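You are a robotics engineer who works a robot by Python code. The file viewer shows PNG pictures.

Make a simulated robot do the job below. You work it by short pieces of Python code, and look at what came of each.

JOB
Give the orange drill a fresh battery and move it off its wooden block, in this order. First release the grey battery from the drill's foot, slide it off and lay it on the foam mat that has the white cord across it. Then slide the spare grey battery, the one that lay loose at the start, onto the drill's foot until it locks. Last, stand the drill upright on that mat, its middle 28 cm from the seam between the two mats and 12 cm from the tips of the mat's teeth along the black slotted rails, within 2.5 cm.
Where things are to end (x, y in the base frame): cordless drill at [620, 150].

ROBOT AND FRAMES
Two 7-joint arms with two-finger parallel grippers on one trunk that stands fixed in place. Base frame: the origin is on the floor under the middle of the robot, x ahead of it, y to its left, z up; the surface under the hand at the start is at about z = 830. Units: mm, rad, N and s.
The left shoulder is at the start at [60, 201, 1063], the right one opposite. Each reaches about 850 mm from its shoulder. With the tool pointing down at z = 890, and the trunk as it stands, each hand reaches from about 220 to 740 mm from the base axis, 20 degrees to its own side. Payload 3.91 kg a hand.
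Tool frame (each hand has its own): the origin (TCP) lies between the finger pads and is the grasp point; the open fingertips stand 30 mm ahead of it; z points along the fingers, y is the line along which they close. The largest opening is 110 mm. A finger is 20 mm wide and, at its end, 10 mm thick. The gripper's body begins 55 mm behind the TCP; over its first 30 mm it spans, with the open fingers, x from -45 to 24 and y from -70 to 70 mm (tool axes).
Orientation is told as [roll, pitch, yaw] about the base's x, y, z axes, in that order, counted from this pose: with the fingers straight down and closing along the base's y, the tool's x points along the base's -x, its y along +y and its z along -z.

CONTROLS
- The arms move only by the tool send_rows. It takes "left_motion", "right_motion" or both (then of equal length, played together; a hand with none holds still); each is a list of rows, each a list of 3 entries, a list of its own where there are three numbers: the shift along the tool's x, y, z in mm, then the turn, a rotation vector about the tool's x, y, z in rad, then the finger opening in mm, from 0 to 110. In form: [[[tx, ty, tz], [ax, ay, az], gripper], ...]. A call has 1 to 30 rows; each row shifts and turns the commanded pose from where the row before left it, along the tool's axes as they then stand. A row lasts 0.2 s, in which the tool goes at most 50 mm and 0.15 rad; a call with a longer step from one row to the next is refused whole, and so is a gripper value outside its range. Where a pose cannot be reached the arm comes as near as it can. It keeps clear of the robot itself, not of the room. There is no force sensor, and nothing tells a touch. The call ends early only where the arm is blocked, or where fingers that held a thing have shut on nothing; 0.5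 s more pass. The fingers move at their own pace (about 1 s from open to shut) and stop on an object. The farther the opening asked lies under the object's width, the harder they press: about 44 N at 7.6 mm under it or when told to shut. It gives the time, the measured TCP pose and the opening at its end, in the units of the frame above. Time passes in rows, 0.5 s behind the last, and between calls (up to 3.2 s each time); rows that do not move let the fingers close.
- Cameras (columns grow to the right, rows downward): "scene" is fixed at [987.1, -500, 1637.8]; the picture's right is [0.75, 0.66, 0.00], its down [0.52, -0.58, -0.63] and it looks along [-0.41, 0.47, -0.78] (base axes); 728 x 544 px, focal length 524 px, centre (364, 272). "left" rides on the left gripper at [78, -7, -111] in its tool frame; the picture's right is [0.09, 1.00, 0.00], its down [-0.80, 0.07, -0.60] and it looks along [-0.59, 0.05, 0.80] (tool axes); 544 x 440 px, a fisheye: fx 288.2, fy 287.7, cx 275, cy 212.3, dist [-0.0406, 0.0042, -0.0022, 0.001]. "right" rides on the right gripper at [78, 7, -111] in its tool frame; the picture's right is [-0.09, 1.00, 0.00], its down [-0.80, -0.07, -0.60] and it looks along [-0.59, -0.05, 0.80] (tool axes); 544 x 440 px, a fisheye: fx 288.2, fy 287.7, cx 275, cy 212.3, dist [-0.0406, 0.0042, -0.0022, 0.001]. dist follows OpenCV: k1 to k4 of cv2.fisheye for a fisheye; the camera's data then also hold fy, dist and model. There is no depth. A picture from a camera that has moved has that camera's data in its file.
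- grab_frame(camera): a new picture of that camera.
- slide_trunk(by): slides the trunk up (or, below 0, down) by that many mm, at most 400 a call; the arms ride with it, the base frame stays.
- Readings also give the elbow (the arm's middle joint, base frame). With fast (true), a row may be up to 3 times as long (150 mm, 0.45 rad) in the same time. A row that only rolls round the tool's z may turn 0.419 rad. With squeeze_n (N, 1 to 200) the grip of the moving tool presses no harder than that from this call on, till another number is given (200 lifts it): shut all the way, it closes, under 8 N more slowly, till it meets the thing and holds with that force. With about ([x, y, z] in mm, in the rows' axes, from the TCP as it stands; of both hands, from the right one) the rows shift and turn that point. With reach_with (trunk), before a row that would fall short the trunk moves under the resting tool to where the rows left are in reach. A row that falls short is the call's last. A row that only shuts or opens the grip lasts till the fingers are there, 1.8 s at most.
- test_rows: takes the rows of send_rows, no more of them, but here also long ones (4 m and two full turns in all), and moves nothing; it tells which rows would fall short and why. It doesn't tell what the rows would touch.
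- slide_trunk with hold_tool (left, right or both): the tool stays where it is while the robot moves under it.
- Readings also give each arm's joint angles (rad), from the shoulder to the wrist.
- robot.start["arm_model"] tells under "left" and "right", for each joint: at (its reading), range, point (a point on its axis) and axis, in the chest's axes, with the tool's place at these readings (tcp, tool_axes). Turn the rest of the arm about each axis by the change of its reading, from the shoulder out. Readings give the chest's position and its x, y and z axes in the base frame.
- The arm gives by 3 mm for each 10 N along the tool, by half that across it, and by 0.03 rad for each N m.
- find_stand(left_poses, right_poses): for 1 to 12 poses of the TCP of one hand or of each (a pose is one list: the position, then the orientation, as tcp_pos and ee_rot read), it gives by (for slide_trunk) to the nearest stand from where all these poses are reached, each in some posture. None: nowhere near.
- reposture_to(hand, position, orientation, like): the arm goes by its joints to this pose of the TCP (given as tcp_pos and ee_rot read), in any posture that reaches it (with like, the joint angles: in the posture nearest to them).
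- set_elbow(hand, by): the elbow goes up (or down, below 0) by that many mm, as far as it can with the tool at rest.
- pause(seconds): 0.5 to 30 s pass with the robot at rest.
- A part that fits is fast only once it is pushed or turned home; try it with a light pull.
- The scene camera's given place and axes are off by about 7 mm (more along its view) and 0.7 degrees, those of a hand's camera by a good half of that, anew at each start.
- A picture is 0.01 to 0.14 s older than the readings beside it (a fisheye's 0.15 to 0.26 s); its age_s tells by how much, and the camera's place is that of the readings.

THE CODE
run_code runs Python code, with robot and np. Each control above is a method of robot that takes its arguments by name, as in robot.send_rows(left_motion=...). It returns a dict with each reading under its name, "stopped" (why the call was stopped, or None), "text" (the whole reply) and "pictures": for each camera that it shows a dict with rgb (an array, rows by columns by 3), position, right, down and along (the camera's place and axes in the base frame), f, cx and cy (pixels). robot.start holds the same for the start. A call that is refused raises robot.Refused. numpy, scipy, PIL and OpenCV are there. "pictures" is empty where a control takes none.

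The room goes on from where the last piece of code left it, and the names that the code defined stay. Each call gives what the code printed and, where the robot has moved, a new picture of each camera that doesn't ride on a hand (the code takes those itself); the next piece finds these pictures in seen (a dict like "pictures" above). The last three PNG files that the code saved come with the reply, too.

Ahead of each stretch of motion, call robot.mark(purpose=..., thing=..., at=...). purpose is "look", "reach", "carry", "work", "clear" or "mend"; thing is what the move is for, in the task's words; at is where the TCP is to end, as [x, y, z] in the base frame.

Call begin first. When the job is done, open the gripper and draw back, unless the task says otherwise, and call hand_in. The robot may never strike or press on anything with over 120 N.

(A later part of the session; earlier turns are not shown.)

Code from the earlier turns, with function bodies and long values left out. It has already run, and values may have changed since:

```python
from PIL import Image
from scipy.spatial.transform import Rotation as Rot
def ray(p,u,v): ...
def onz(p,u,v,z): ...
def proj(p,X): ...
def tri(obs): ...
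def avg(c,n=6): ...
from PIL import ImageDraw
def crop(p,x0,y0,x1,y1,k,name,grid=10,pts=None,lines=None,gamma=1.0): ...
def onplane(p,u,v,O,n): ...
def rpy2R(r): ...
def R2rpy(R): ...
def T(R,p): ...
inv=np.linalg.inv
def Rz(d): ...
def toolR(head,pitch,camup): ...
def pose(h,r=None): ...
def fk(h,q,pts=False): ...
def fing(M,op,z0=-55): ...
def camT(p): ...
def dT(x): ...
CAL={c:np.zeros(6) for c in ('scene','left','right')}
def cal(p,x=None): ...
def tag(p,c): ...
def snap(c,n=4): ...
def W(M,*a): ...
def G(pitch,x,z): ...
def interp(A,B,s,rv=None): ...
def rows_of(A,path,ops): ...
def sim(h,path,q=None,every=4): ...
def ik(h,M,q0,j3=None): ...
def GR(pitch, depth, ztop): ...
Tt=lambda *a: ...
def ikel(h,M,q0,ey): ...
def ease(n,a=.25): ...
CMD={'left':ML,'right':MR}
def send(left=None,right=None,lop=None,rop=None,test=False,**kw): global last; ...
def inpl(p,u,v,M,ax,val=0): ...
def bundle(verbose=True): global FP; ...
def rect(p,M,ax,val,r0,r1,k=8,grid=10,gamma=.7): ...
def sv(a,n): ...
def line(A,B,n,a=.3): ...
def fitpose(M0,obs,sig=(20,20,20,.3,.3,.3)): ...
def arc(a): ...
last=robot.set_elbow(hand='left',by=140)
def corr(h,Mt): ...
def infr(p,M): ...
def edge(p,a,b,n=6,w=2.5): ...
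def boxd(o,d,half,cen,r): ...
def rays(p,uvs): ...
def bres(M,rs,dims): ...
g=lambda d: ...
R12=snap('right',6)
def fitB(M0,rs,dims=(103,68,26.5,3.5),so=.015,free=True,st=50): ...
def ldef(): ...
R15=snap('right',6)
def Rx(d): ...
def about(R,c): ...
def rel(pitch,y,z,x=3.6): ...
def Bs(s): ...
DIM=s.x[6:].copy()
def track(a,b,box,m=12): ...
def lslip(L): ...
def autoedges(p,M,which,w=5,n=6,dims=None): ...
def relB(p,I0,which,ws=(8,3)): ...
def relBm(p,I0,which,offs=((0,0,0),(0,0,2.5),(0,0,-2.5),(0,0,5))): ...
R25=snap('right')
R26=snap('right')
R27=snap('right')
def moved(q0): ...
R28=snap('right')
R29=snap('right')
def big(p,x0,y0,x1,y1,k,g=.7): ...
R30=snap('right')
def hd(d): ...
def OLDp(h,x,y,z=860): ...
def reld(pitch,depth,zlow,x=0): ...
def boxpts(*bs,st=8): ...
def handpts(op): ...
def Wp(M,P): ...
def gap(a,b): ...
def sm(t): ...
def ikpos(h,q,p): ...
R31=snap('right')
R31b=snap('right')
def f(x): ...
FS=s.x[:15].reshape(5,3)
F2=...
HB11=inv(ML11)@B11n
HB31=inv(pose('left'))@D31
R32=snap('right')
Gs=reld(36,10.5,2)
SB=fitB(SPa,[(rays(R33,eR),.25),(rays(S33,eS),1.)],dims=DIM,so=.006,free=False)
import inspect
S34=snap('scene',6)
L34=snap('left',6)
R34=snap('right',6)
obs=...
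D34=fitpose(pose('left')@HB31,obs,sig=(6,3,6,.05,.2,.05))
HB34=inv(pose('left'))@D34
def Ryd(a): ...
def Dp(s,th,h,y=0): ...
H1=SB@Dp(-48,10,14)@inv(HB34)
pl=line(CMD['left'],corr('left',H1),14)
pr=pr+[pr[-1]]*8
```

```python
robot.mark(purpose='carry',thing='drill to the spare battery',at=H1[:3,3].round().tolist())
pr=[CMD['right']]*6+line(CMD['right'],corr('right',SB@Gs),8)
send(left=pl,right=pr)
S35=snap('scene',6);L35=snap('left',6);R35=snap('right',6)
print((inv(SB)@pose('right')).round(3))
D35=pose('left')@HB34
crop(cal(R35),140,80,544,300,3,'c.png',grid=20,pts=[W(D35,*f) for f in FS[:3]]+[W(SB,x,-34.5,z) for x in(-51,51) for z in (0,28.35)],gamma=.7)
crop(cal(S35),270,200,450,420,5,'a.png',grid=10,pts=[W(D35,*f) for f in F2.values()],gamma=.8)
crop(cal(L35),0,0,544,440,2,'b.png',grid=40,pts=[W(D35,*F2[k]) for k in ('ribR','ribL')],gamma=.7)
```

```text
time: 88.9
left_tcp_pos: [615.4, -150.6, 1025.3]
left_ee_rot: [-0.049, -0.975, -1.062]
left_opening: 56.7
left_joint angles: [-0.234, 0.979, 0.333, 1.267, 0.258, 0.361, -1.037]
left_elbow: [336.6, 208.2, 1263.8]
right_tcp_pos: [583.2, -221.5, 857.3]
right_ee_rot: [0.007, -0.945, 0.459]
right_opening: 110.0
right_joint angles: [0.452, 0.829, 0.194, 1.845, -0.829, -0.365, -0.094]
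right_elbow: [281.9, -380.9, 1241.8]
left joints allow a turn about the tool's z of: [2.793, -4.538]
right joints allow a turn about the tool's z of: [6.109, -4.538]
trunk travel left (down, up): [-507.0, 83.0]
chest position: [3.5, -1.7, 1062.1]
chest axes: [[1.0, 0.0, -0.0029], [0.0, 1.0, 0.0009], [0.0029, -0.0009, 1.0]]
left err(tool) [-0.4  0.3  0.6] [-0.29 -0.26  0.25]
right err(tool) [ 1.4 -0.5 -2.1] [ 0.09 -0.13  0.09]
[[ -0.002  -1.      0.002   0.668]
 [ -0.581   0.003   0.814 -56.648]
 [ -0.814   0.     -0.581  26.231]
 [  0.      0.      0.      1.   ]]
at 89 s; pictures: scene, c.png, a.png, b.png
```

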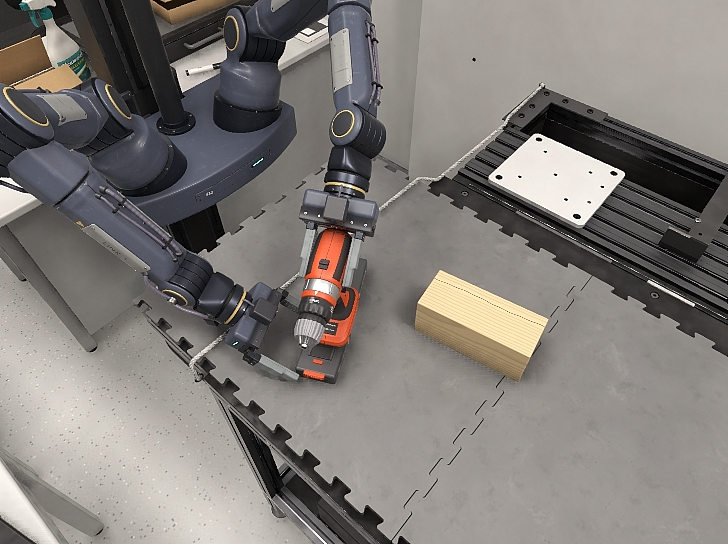

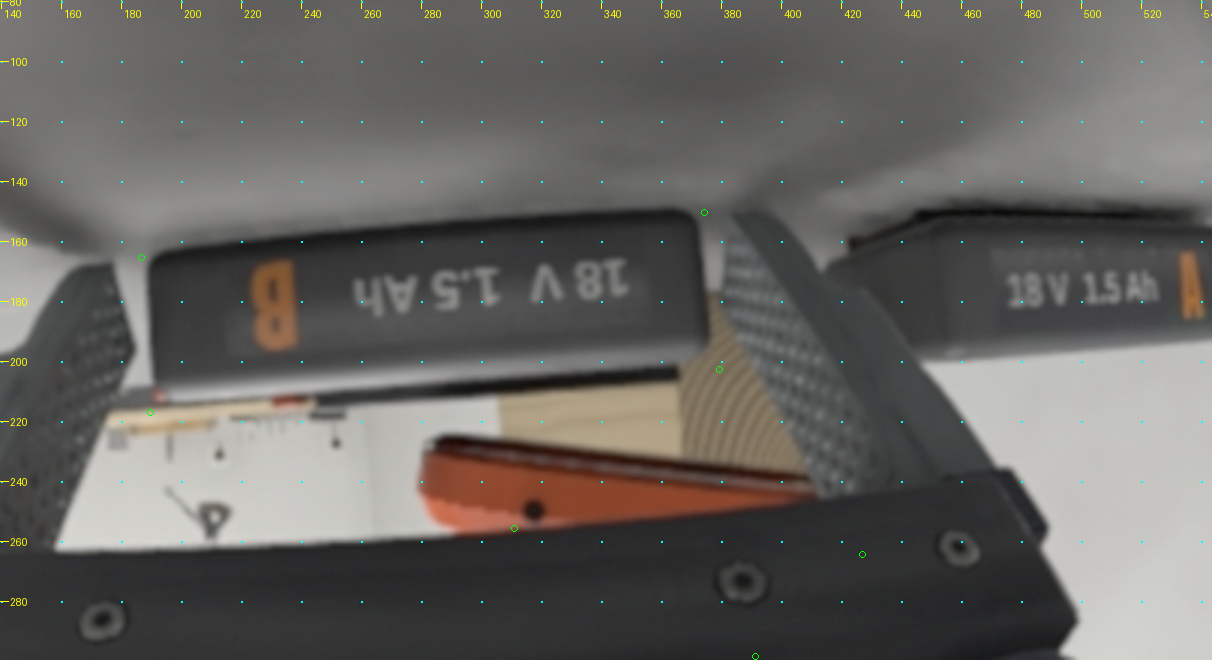

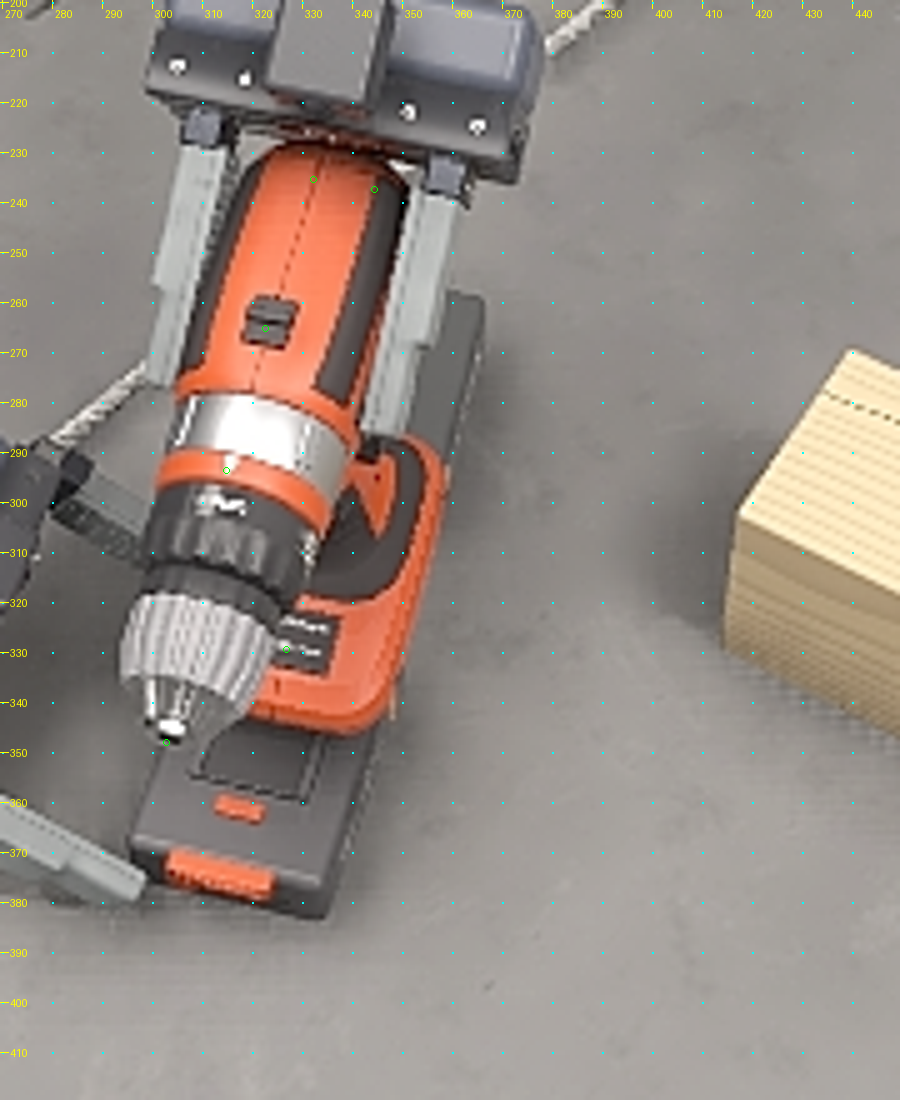

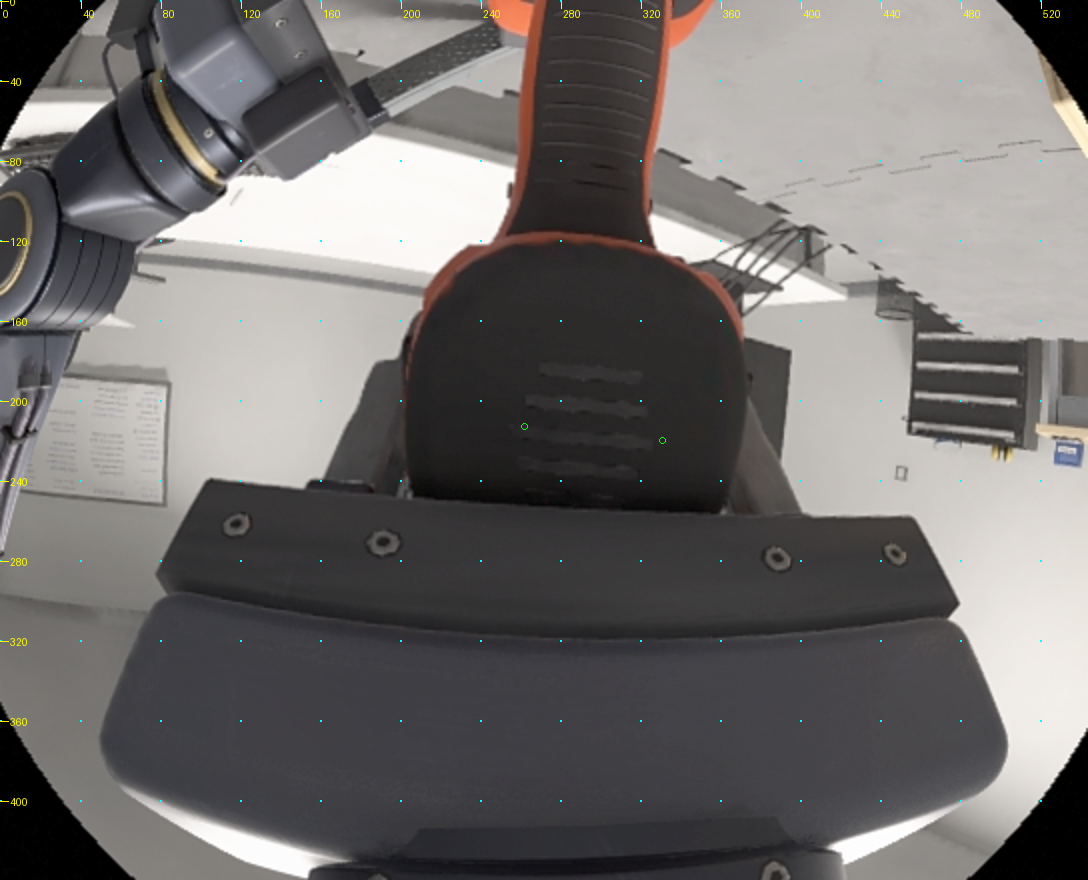

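```python
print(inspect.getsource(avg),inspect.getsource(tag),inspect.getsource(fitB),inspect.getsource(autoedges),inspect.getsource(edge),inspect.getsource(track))
print(CAL)
g=robot.grab_frame(camera='right');print(g['text'][:900])
for h,ps in (('left',(L34,L35)),('right',(R34,R35))):
    print(h,(inv(pose(h))@ps[1]['T0']).round(3))
crop(cal(R35),170,140,430,270,5,'c.png',grid=10,gamma=.6)
crop(cal(S35),285,275,375,395,9,'a.png',grid=10,gamma=.8)
```

```text
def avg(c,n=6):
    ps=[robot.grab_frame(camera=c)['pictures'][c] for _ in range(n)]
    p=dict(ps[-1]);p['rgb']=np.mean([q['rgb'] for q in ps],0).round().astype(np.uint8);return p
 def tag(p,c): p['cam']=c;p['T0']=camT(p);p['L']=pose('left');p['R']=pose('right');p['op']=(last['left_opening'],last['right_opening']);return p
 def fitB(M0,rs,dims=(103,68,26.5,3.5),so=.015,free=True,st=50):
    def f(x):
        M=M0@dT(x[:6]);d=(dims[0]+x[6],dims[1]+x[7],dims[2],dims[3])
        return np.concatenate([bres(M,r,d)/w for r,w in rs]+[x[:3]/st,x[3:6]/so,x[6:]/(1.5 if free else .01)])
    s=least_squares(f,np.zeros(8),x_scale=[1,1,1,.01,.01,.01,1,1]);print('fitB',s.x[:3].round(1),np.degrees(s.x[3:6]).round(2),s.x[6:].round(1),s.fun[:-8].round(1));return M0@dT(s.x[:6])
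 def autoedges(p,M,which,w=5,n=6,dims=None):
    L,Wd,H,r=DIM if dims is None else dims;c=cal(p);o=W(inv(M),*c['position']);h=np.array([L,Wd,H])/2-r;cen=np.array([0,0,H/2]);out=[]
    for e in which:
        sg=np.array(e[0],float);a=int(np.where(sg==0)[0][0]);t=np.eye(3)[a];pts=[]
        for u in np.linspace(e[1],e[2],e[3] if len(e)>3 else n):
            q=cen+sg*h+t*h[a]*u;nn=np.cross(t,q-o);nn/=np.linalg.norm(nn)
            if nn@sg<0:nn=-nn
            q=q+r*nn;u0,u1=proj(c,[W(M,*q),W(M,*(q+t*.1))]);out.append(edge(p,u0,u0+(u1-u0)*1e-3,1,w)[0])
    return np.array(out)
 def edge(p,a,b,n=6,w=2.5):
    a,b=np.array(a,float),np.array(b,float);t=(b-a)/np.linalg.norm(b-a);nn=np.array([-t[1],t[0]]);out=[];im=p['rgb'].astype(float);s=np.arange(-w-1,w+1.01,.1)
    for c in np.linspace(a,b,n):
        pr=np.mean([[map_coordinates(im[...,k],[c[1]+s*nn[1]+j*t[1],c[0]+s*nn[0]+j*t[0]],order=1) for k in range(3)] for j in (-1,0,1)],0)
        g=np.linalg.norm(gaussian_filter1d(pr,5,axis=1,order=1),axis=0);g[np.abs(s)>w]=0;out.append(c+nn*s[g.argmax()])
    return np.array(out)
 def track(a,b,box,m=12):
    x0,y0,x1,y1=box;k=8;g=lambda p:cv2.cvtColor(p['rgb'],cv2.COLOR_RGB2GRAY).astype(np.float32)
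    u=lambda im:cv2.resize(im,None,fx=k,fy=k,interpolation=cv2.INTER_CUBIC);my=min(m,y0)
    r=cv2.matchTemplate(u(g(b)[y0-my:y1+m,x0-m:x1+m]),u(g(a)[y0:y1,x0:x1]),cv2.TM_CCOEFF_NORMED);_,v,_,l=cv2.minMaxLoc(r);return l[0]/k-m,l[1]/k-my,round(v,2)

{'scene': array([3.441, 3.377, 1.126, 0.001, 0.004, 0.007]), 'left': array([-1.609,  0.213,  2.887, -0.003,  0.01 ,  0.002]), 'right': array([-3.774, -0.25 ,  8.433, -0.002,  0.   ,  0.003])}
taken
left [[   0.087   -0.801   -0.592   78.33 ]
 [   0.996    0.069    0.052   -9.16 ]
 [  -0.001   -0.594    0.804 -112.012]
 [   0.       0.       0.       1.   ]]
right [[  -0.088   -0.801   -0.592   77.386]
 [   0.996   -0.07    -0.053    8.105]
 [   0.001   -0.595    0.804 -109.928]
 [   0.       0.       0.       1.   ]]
at 89 s; pictures: c.png, a.png
```

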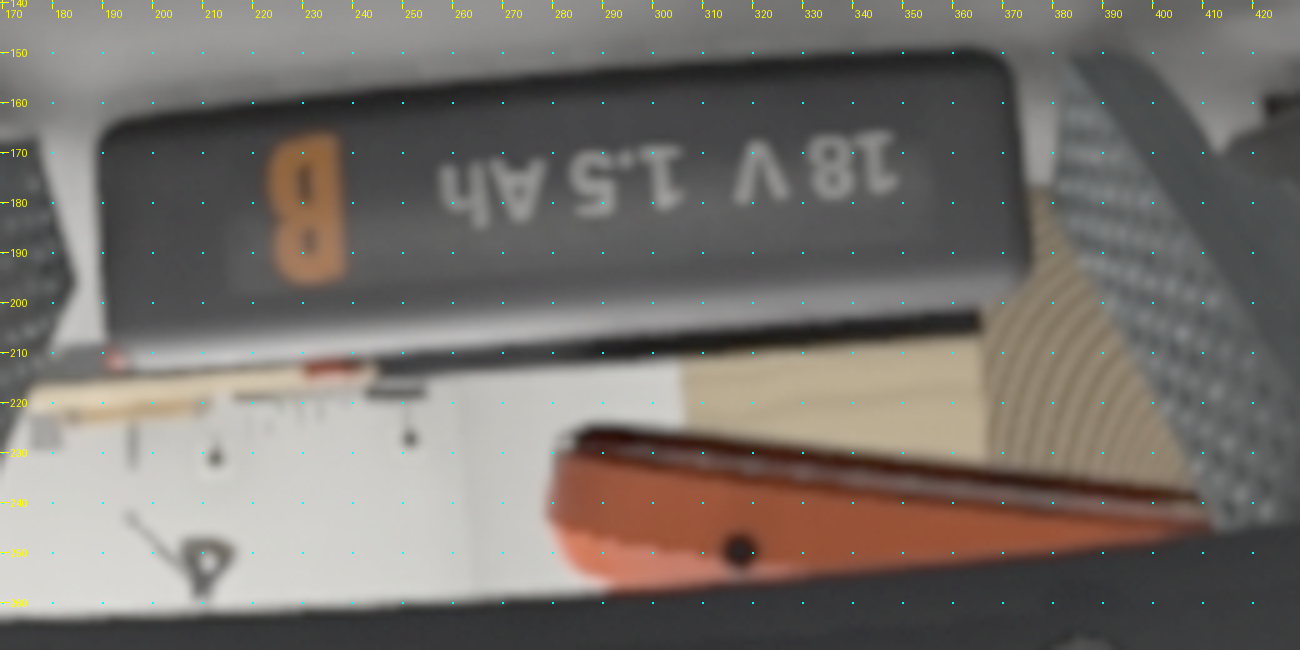

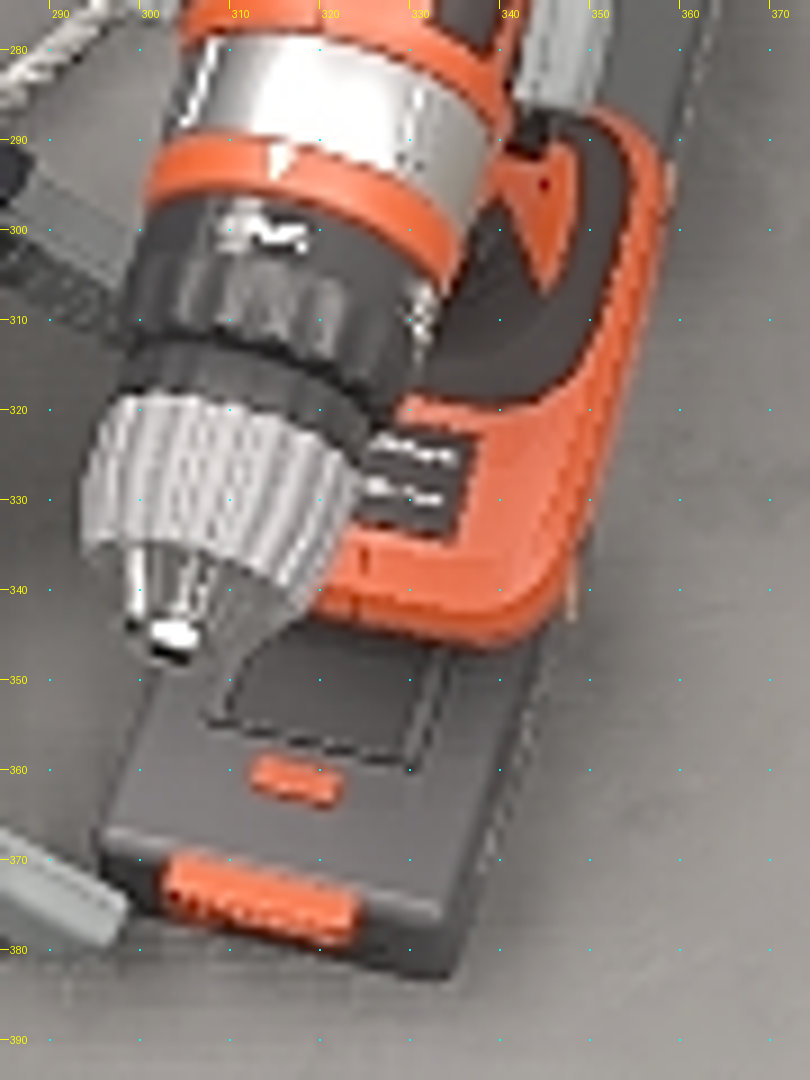

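```python
EB=[((0,-1,-1),-.9,.9,8),((0,-1,1),-.9,.9,8),((1,-1,0),-.7,.7,4),((-1,-1,0),-.7,.2,4)]
e=autoedges(R35,SB,EB,w=3.5)
SBr=fitB(SB,[(rays(R35,e),.2)],dims=DIM,free=False)
CM={h:T(np.array(r).T,p) for h,r,p in (('left',[[.087,.996,0],[-.801,.07,-.595],[-.592,.052,.804]],[78,-7,-111]),('right',[[-.087,.996,0],[-.801,-.07,-.595],[-.592,-.052,.804]],[78,7,-111]))}
print('tool in spare',(inv(SBr)@R35['T0']@inv(CM['right'])).round(3))
print('screw',inpl(R35,317.3,249.7,SBr,1,-36.5),'plan',W(Dp(-48,10,14),*FS[1]))
print('nub',inpl(S35,317.4,361.0,SB,2,30.5),'tower',inpl(S35,307.5,354.2,SB,2,31),inpl(S35,330.3,359.4,SB,2,31),'bar',inpl(S35,313.5,373.5,SB,2,26))
for z in (52,55,58): print(z,'seam',inpl(S35,324,342,SB,2,z-3),inpl(S35,324.9,336.5,SB,2,z+3))
crop(cal(R35),170,140,430,270,5,'c.png',grid=10,gamma=.6)
im=Image.open('c.png');d=ImageDraw.Draw(im)
for u,v in e: X,Y=(u-170+.5)*5,(v-140+.5)*5;d.ellipse([X-2,Y-2,X+2,Y+2],outline='red')
im.save('c.png')
# drill with all cameras referred to the spare
R35s=dict(R35);R35s['T0']=SB@inv(SBr)@R35['T0']
obs=[(S35,F2['tip'],(303.3,347.3)),(S35,F2['Y'],(315.6,292.3)),(S35,F2['sw'],(323.4,264)),(L35,F2['ribR'],(256,214)),(L35,F2['ribL'],(326,221)),(R35s,FS[1],(317.3,249.7)),(S35,F2['label'],(328,328.3))]
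D35=fitpose(pose('left')@HB34,obs,sig=(6,6,6,.05,.2,.05))
X=inv(SB)@D35;print(X.round(3),W(X,54,0,29.5),W(X,-53,0,29.5))
```

```text
fitB [-2.9 -4.4 -1.2] [-1.67  1.97 10.01] [-0.  0.] [ 3.3  3.3  2.2  2.4  1.7  1.7  0.7  0.8  1.2  3.3  5.9  8.8 -4.3 -1.5  0.1  2.4 -0.4 -1.5 -1.1 -2.5 -2.4 -1.5 -1.2  0.2]
tool in spare [[ -0.074  -0.984   0.165  -7.288]
 [ -0.55    0.178   0.816 -51.346]
 [ -0.832  -0.031  -0.553  25.804]
 [  0.      0.      0.      1.   ]]
screw [-20.5 -36.5  48.7] plan [-12.49  -36.514  55.818]
nub [31.4 -0.2 30.5] tower [ 23.4 -20.1  31. ] [23.4 19.8 31. ] bar [52.8 -0.6 26. ]
52 seam [ 3.9  4.  49. ] [-3.2  3.7 55. ]
55 seam [ 5.6  4.7 52. ] [-1.5  4.4 58. ]
58 seam [ 7.3  5.4 55. ] [ 0.2  5.1 61. ]
fit [-8.2  1.9 -2.7] [1.05 1.86 0.49] [ 0.8  0.3 -0.9  1.1 -1.5  0.8 -0.6 -0.9  0.9  0.4 -0.1  1.1  0.9 -1.5]
[[  0.978  -0.011   0.209 -61.309]
 [  0.019   0.999  -0.035   7.044]
 [ -0.209   0.038   0.977  21.36 ]
 [  0.      0.      0.      1.   ]] [-2.336  7.042 38.921] [-106.961    4.993   61.246]
at 89 s; pictures: c.png
```

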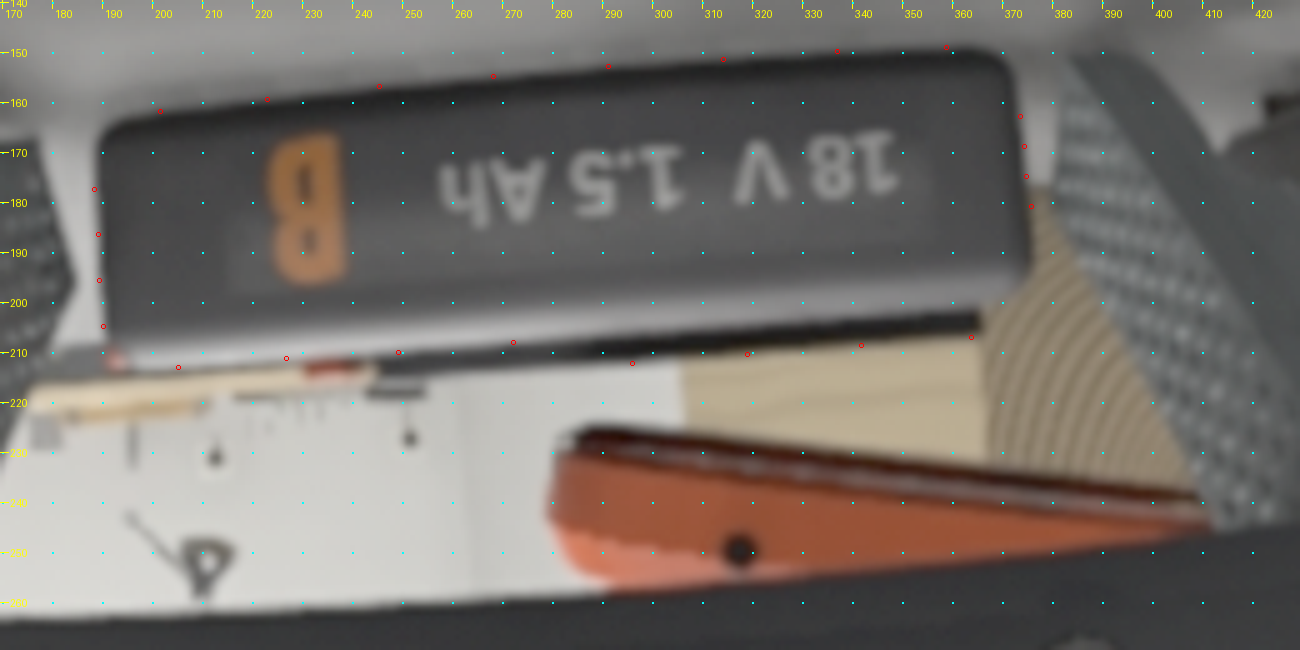

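```python
e=np.r_[autoedges(R35,SB,[EB[0],EB[2],EB[3]],w=3.5),edge(R35,(255,209.3),(362,201.3),7,2)]
SBr=fitB(SB,[(rays(R35,e),.25)],dims=DIM,free=False,so=.008)
print('tool in spare',(inv(SBr)@R35['T0']@inv(CM['right'])).round(3))
print('screw',inpl(R35,317.3,249.7,SBr,1,-36.5),inpl(R35,317.3,249.7,SBr,1,-33),'plan',W(Dp(-48,10,14),*FS[1]))
R35s=dict(R35);R35s['T0']=SB@inv(SBr)@R35['T0']
def own(p):
    q=dict(p);h=p['cam'];q['T0']=p['L' if h=='left' else 'R']@CM[h];return q
print((inv(L34['L'])@L34['T0']).round(2))
obs=[(S35,F2['tip'],(303.3,347.3)),(S35,F2['Y'],(315.6,292.3)),(S35,F2['sw'],(323.4,264)),(L35,F2['ribR'],(256,214)),(L35,F2['ribL'],(326,221)),(R35s,FS[1],(317.3,249.7)),(S35,F2['label'],(328,328.3))]
D35=fitpose(pose('left')@HB34,obs,sig=(6,6,6,.05,.2,.05))
X=inv(SB)@D35;print(X.round(3),W(X,54,0,29.5),W(X,-53,0,29.5))
D35b=fitpose(pose('left')@HB34,obs[:3]+obs[5:],sig=(6,6,6,.05,.2,.05))
X=inv(SB)@D35b;print(X.round(3),W(X,54,0,29.5),W(X,-53,0,29.5))
print((inv(SB)@pose('left')).round(3),(inv(SB)@CMD['left']).round(3),(inv(SB)@L35['T0']@inv(CM['left'])).round(3))
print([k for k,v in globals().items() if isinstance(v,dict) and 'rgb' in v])
```

```text
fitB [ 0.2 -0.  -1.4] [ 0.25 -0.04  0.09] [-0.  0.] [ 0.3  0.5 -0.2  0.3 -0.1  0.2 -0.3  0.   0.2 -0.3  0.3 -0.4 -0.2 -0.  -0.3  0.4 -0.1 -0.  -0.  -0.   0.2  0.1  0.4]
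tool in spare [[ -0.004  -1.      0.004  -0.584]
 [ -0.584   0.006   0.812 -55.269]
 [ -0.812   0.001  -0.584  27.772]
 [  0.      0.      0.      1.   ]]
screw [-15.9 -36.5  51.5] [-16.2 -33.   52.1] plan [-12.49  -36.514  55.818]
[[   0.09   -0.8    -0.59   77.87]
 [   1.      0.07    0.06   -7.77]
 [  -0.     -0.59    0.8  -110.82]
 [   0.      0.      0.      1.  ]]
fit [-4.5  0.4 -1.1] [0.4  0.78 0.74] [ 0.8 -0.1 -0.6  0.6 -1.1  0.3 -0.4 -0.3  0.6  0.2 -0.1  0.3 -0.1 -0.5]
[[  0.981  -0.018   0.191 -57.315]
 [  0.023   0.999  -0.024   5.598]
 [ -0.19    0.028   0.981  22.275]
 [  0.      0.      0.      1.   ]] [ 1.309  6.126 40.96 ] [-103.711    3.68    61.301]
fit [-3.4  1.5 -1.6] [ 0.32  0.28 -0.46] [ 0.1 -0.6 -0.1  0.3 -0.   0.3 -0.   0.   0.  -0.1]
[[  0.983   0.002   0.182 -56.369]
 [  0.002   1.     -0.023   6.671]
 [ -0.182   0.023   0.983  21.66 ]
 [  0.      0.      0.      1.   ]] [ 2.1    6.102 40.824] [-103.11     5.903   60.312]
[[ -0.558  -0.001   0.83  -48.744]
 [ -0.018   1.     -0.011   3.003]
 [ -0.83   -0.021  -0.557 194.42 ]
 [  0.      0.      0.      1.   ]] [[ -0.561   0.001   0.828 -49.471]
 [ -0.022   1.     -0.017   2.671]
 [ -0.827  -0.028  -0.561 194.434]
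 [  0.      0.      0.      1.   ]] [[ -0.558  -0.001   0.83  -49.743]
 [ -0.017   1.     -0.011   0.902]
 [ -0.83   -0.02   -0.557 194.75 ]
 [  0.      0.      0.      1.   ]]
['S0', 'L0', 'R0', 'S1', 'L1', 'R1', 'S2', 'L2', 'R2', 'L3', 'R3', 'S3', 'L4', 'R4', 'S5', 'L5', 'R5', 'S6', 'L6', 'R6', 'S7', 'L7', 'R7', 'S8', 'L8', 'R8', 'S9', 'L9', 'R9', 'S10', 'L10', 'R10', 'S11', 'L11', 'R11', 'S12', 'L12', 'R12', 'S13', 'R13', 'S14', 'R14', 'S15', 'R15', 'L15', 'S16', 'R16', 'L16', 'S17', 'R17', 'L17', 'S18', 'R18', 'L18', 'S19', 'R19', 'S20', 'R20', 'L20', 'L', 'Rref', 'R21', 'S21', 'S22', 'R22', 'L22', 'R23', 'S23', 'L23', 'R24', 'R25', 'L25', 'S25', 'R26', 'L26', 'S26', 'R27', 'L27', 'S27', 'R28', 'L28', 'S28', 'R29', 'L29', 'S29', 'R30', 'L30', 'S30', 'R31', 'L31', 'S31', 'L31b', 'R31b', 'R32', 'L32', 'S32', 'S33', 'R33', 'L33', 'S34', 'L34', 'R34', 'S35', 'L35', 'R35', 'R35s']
at 89 s; pictures: none, as the robot has not moved
```

```python
SB0=SB.copy();hh=np.degrees(np.arctan2(SB[1,0],SB[0,0]));SB=T(Rz(hh),W(SB0,0,0,28)-[0,0,28]);print(hh,SB[:3,3])
R35s['T0']=SB@inv(SBr)@R35['T0']
F2['seam']=np.array([46,0,47.5])
obs=[(S35,F2['tip'],(303.3,347.3)),(S35,F2['Y'],(315.6,292.3)),(S35,F2['sw'],(323.4,264)),(R35s,FS[1],(317.3,249.7)),(S35,F2['seam'],(324.9,336.5))]
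D35=fitpose(pose('left')@HB34,obs,sig=(6,6,6,.05,.2,.05));X=inv(SB)@D35;print(X.round(3),W(X,54,0,29.5),W(X,-53,0,29.5))
for uv in edge(S35,(350,333),(357.3,303),5,1.5): print(inpl(S35,*uv,D35,2,30.5))
for uv in edge(S35,(336.3,378),(345,350),4,1.5): print('spare',inpl(S35,*uv,SB,2,2))
HB35=inv(CMD['left'])@D35   # commanded hand -> drill
H2=SB@Dp(-41,10,4)@inv(HB35)
print((inv(CMD['left'])@H2).round(3))
```

```text
-63.207846552875125 [ 633.477 -195.369  830.718]
fit [-3.1 -0.2 -2.4] [-0.15  0.1  -0.5 ] [-0.  -0.6 -0.1  0.4  0.1  0.4 -0.2 -0.1  0.1 -0.9]
[[  0.983   0.002   0.183 -56.22 ]
 [ -0.      1.     -0.008   4.995]
 [ -0.183   0.008   0.983  20.905]
 [  0.      0.      0.      1.   ]] [ 2.261  4.742 40.042] [-102.938    4.752   59.591]
[25.9 35.7 30.5]
[11.9 35.8 30.5]
[-2.3 35.2 30.5]
[-16.7  35.1  30.5]
[-31.3  35.3  30.5]
spare [39.9 34.5  2. ]
spare [21.6 31.9  2. ]
spare [ 2.9 32.   2. ]
spare [-16.2  32.1   2. ]
[[ 1.     0.008 -0.009  0.623]
 [-0.008  1.    -0.004 -3.302]
 [ 0.009  0.004  1.    11.722]
 [ 0.     0.     0.     1.   ]]
at 89 s; pictures: none, as the robot has not moved
```

```python
H2=SB@Dp(-41,10,4,.4)@inv(HB35)
robot.mark(purpose='reach',thing='spare battery',at=CMD['right'][:3,3].round().tolist())
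pl=line(CMD['left'],H2,4)+[H2]
send(left=pl,right=[CMD['right']]*5,rop=0)
```

```text
time: 90.0
left_tcp_pos: [616.1, -159.9, 1018.7]
left_ee_rot: [-0.063, -0.979, -1.052]
left_opening: 56.7
left_joint angles: [-0.237, 1.007, 0.34, 1.253, 0.26, 0.347, -1.04]
left_elbow: [336.0, 199.9, 1254.0]
right_tcp_pos: [583.7, -221.6, 857.3]
right_ee_rot: [0.009, -0.945, 0.459]
right_opening: 103.1
right_joint angles: [0.454, 0.829, 0.199, 1.841, -0.834, -0.36, -0.091]
right_elbow: [285.4, -381.7, 1236.7]
left joints allow a turn about the tool's z of: [2.793, -4.538]
right joints allow a turn about the tool's z of: [6.109, -4.538]
trunk travel left (down, up): [-507.0, 83.0]
chest position: [3.4, -1.7, 1062.0]
chest axes: [[1.0, 0.0, -0.0029], [0.0, 1.0, 0.001], [0.0029, -0.001, 1.0]]
left err(tool) [-0.3 -0.1 -0.2] [-0.16  0.02  0.38]
right err(tool) [ 1.2 -0.8 -1.8] [-0.02 -0.13  0.09]
at 90 s; pictures: scene
```

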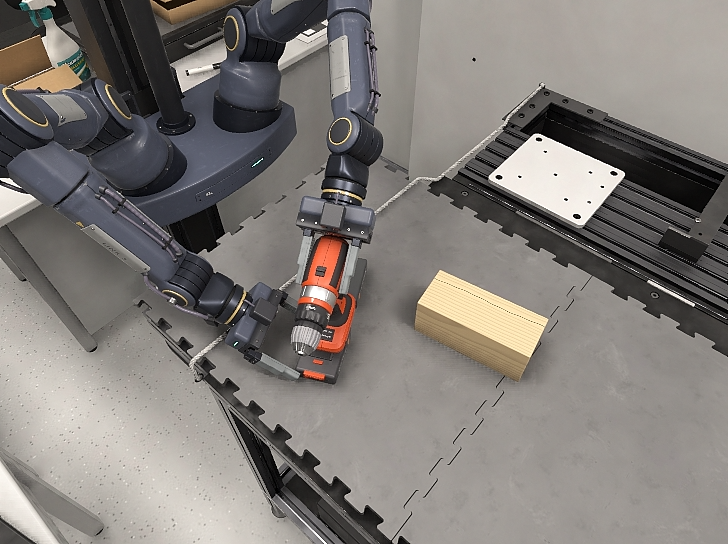

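```python
S36=snap('scene',6);L36=snap('left',6);R36=snap('right',6)
print('bat in right cam',track(R35,R36,(215,160,355,200)),'nub in scene',track(S35,S36,(300,364,336,384),5),'rib',track(L35,L36,(245,175,335,240)))
crop(cal(R36),170,140,430,270,5,'c.png',grid=10,gamma=.6)
crop(cal(S36),280,255,375,395,8,'a.png',grid=10,gamma=.8)
```

```text
bat in right cam (-0.625, 0.0, 1.0) nub in scene (0.0, 0.125, 0.96) rib (-0.375, 0.0, 0.94)
at 90 s; pictures: c.png, a.png
```

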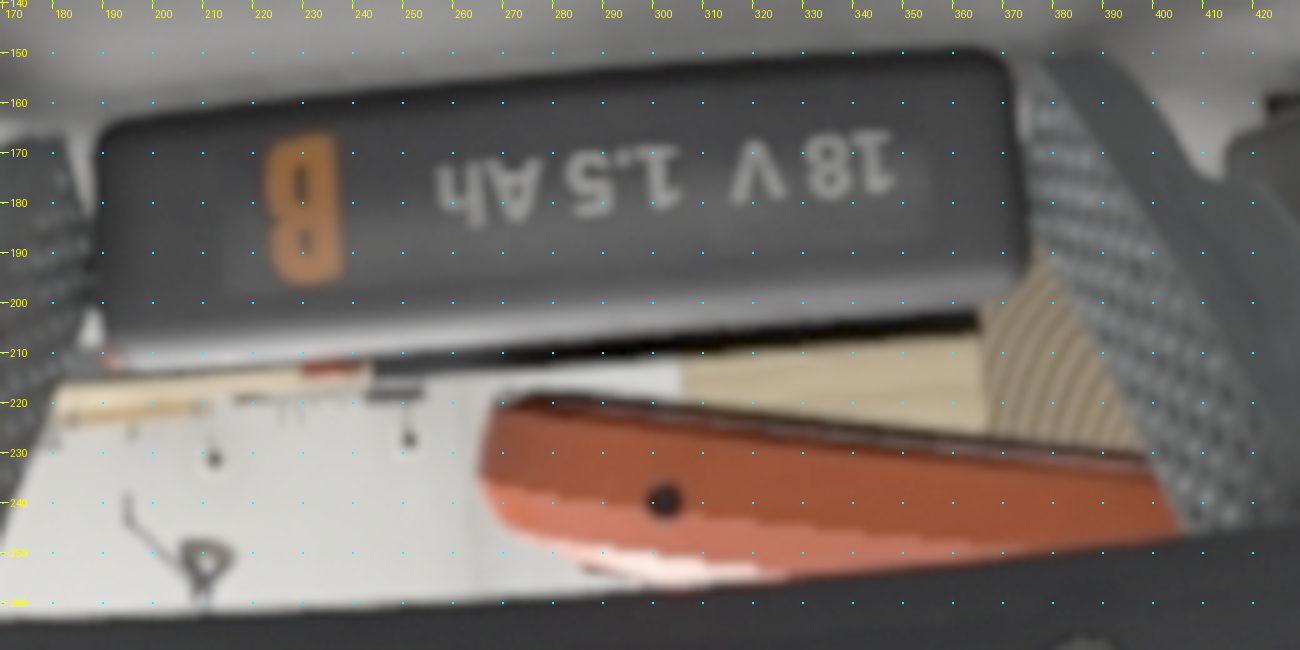

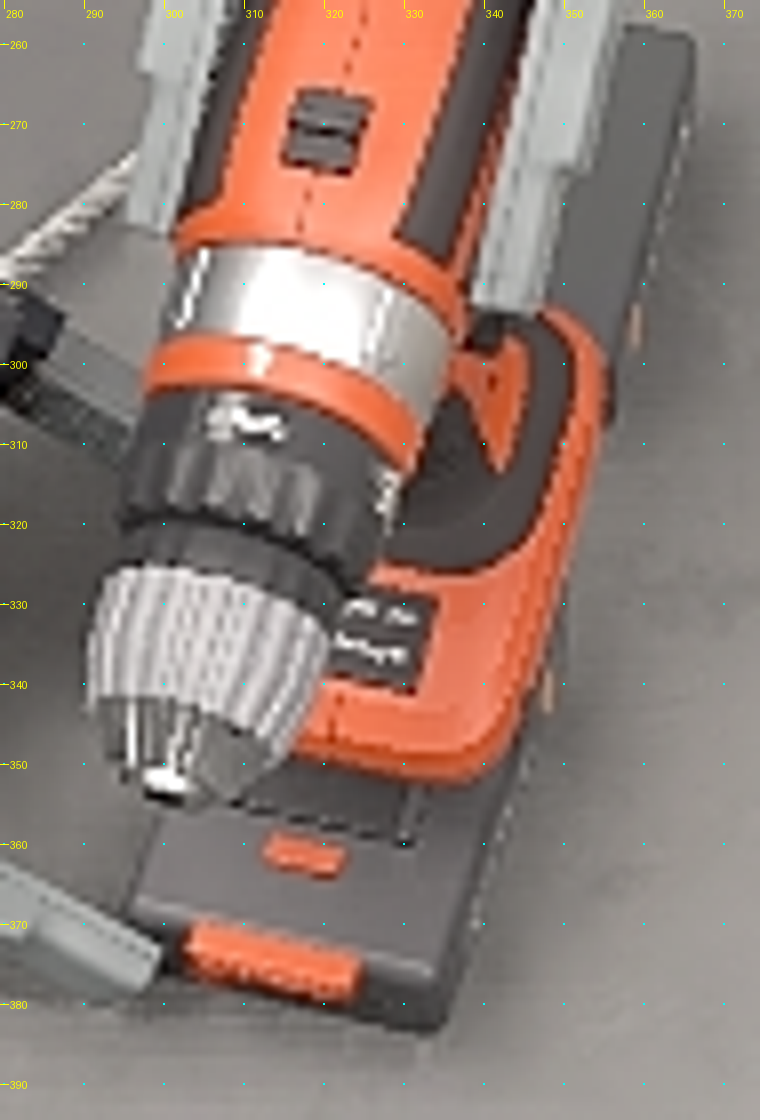

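```python
def refR(p,top=True):
    e=np.r_[autoedges(p,p['T0']@RB,[EB[0],((1,-1,0),-.8,-.4,3),((-1,-1,0),-.8,-.4,3)],w=3)]
    if top: e=np.r_[e,autoedges(p,p['T0']@RB,[((0,-1,1),-.9,.3,6)],w=1.8)]
    M=fitB(p['T0']@RB,[(rays(p,e),.25)],dims=DIM,free=False,so=.006,st=1.5);q=dict(p);q['T0']=SB@inv(M)@p['T0'];return q
RB=inv(R35['T0'])@SBr
R36s=refR(R36)
obs=[(S36,F2['tip'],(299.7,353.7)),(S36,F2['Y'],(312,299.3)),(S36,F2['sw'],(320,270.7)),(R36s,FS[1],(302.3,239.6)),(S36,F2['seam'],(321.7,342.3))]
D36=fitpose(CMD['left']@HB35,obs,sig=(6,6,6,.05,.2,.05));X=inv(SB)@D36;print(X.round(3),W(X,54,0,29.5),W(X,-53,0,29.5))
for uv in edge(S36,(346.5,341),(353.7,312),5,1.5): print(inpl(S36,*uv,D36,2,30.5))
for uv in edge(R36s,(290,222.5),(395,234.3),5,1.8): print('R',inpl(R36s,*uv,D36,1,-36.3))
# the seated old battery for comparison
def showmany(lst,name,k=3,g=.6):
    Image.fromarray(np.concatenate([big(p,*b,k,g) for p,b in lst],0)).save(name)
showmany([(R12,(120,90,480,260)),(R15,(120,90,480,260))],'a.png')
```

```text
fitB [ 0.3  0.2 -0.1] [ 0.09 -0.04  0.09] [-0. -0.] [ 0.6  0.2  0.   0.3 -0.3  0.2 -0.4  0.1  0.4 -0.2 -0.5  0.5 -0.2 -0.6  0.7  0.3 -0.1 -0.4  0.1  0.1]
fit [-3.5  1.1  0.2] [ 0.33  0.76 -0.28] [-0.2 -0.3  0.   0.1  0.2  0.4 -0.3 -0.1  0.1 -1.2]
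[[  0.982   0.006   0.187 -48.767]
 [ -0.005   1.     -0.006   1.507]
 [ -0.187   0.005   0.982  14.621]
 [  0.      0.      0.      1.   ]] [ 9.789  1.071 33.523] [-95.329   1.596  53.494]
[30.6 38.4 30.5]
[17.2 36.2 30.5]
[ 3.6 36.  30.5]
[-10.1  35.   30.5]
[-24.1  34.7  30.5]
R [ 40.8 -36.3  31.3]
R [ 27.2 -36.3  31.3]
R [ 13.3 -36.3  31.3]
R [ -1.2 -36.3  31.4]
R [-16.6 -36.3  29.6]
at 90 s; pictures: a.png
```

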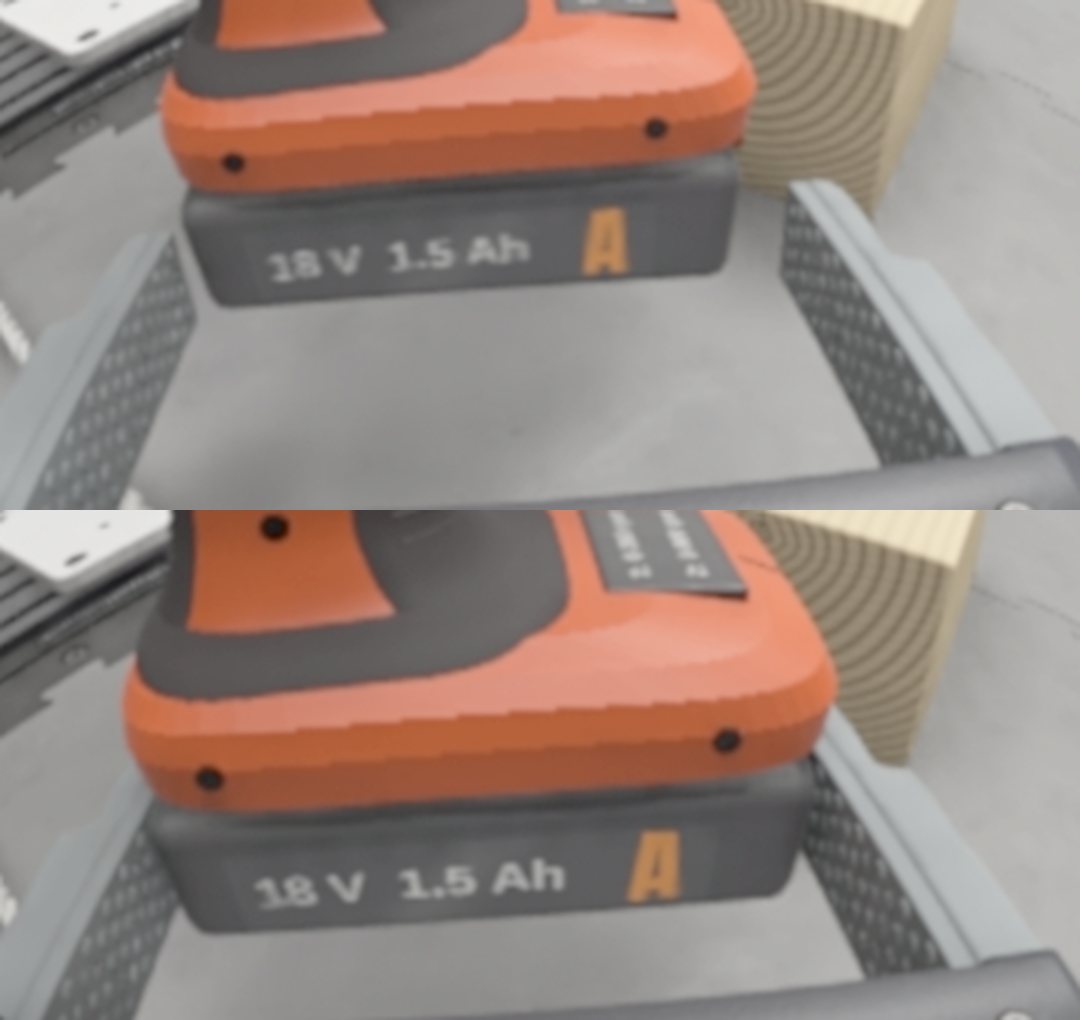

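```python
ims=[big(p,0,0,544,440,1,.7) for p in (R25,R26,R27,R28,R29,R30,R31,R31b,R32)]
Image.fromarray(np.concatenate([np.concatenate(ims[i:i+3],1) for i in (0,3,6)],0)).save('a.png')
```

```text
at 90 s; pictures: a.png
```

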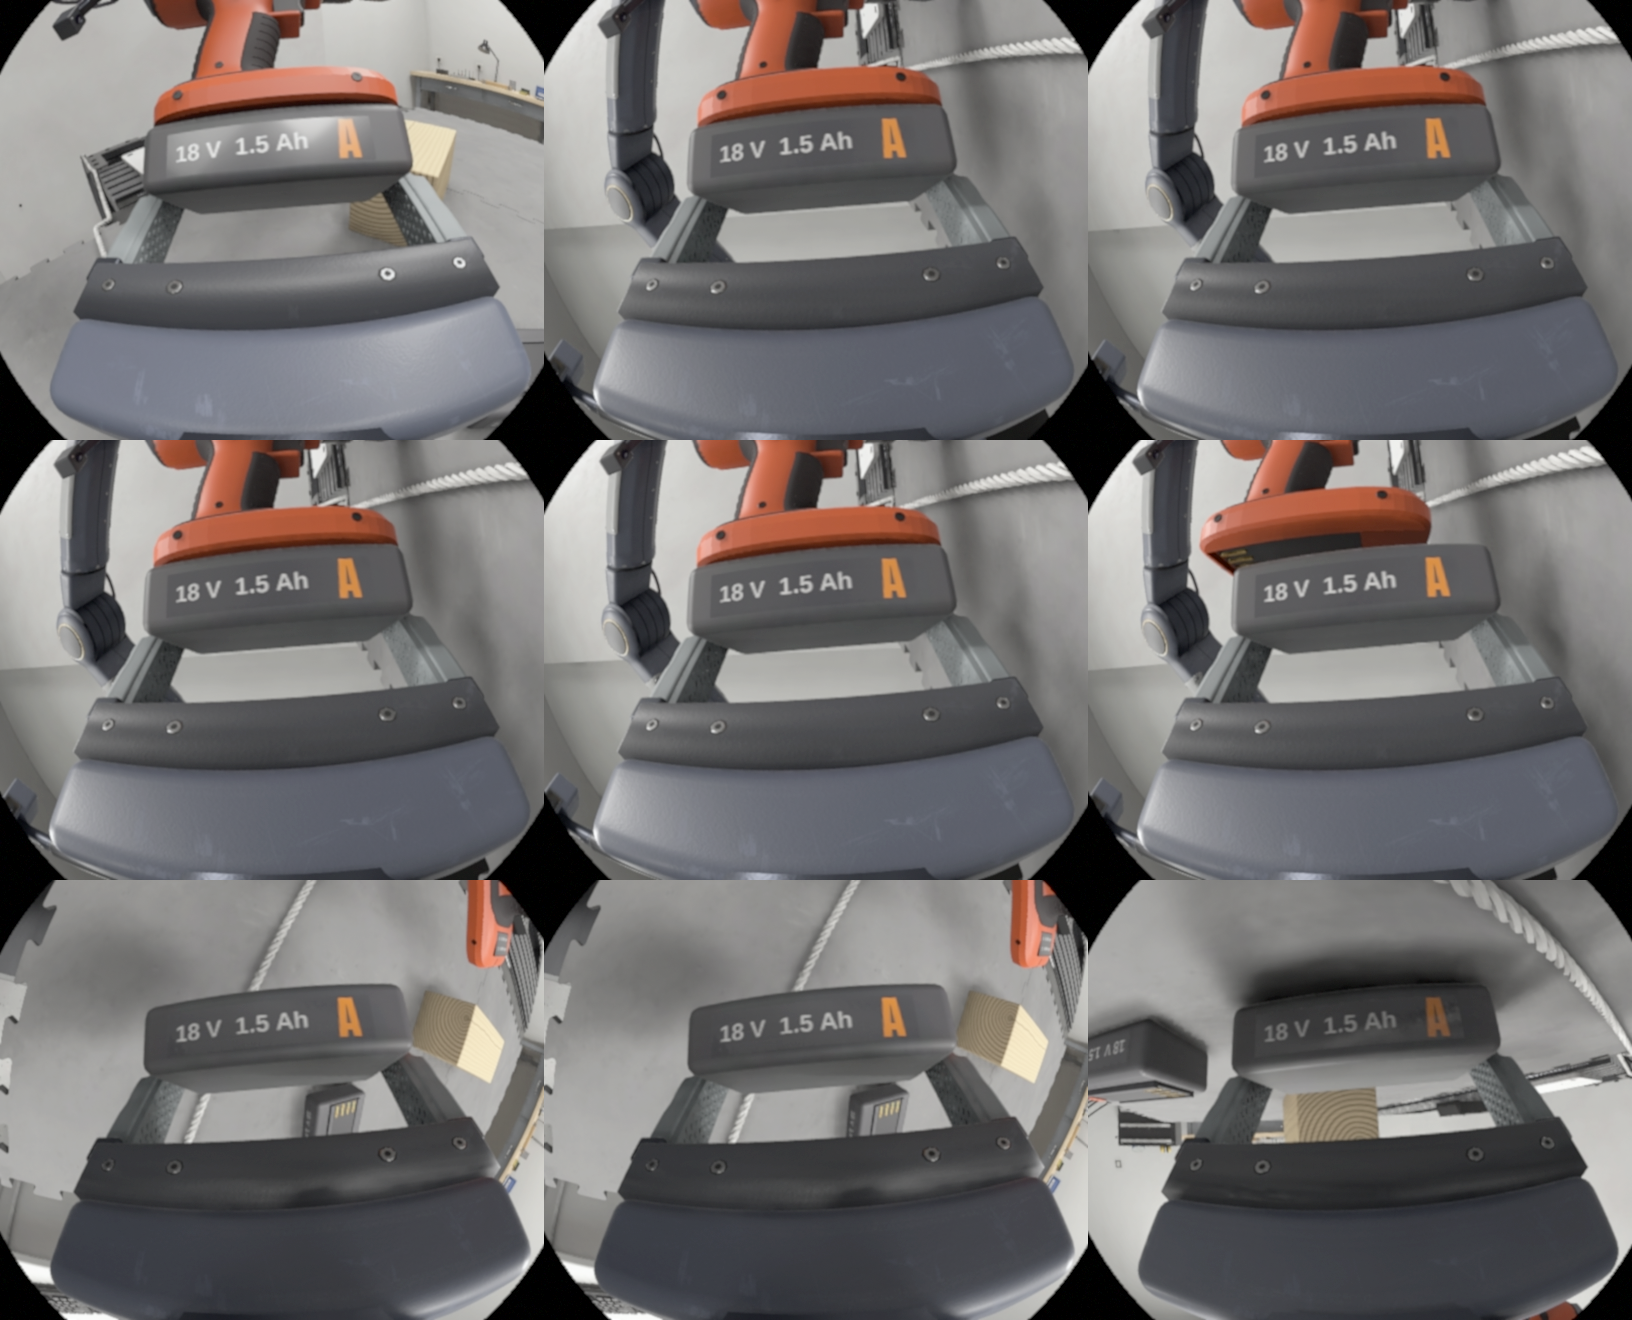

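```python
HB36=inv(CMD['left'])@D36
key=[(-43,10,3.6),(-41,8,3.0),(-38.5,5.5,2.4),(-36,3,1.8),(-33,1,1.3),(-30,0,1.0),(-26.5,-.3,.9),(-23.5,-.3,.9),(-22,-.3,.9)]
pl=[SB@Dp(s,t,h,.2)@inv(HB36) for s,t,h in key]
sim('left',pl)
print(gap(Wp(pl[-1],handpts(57)),Wp(pose('right'),handpts(103))),Wp(pl[-1],handpts(57))[:,2].min())
robot.mark(purpose='work',thing="slide the spare battery onto the drill's foot",at=pl[-1][:3,3].round().tolist())
send(left=pl)
```

```text
3 [-0.03  1.07  0.59  1.37  0.27  0.19 -1.24] 0.0 [[358.0, 248.0, 1218.0], [531.0, 17.0, 1098.0]]
7 [ 0.04  1.13  0.69  1.37  0.26  0.14 -1.31] 0.0 [[368.0, 260.0, 1193.0], [531.0, 18.0, 1082.0]]
8 [ 0.03  1.13  0.69  1.37  0.26  0.14 -1.31] 0.0 [[368.0, 258.0, 1193.0], [531.0, 16.0, 1082.0]]
65 952.7295775011053
time: 92.3
left_tcp_pos: [613.6, -155.5, 1002.5]
left_ee_rot: [-0.117, -1.172, -1.0]
left_opening: 56.7
left_joint angles: [0.031, 1.134, 0.693, 1.365, 0.248, 0.14, -1.3]
left_elbow: [364.4, 259.9, 1192.7]
right_tcp_pos: [585.0, -221.7, 857.7]
right_ee_rot: [0.009, -0.945, 0.459]
right_opening: 103.1
right_joint angles: [0.456, 0.829, 0.199, 1.841, -0.836, -0.36, -0.091]
right_elbow: [285.0, -385.4, 1239.6]
left joints allow a turn about the tool's z of: [2.793, -5.061]
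trunk travel left (down, up): [-507.0, 83.0]
chest position: [3.5, -1.6, 1062.0]
chest axes: [[1.0, 0.0, -0.003], [0.0, 1.0, 0.0009], [0.003, -0.0009, 1.0]]
left err(tool) [-0.2  0.1  1.4] [ 0.05 -0.06  0.14]
right err(tool) [ 0.2 -1.5 -1.1] [-0.02 -0.13  0.09]
at 92 s; pictures: scene
```

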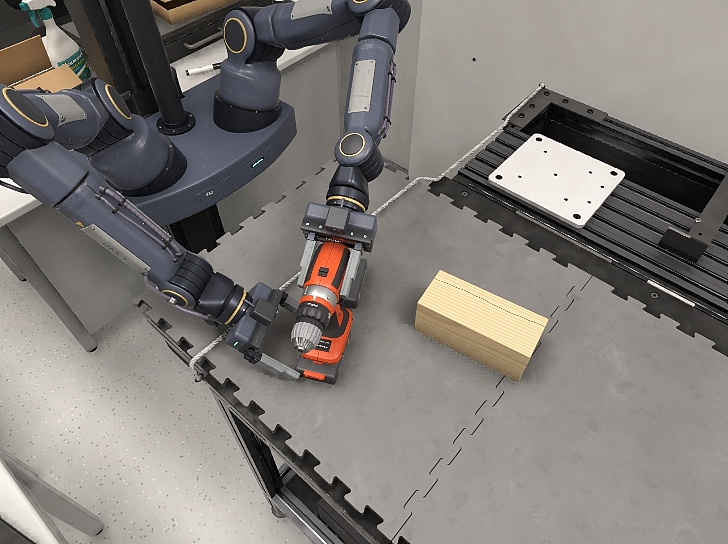

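```python
S37=snap('scene',6);L37=snap('left',6);R37=snap('right',6)
print('bat in right cam',track(R36,R37,(215,160,355,200)),'nub in scene',track(S36,S37,(310,368,336,384),5),'rib',track(L36,L37,(245,175,335,240)))
crop(cal(R37),170,140,430,270,5,'c.png',grid=10,gamma=.6)
crop(cal(S37),280,245,375,395,8,'a.png',grid=10,gamma=.8)
```

```text
bat in right cam (-0.125, 0.0, 0.94) nub in scene (0.0, 0.0, 0.97) rib (0.25, 3.875, 0.84)
at 92 s; pictures: c.png, a.png
```

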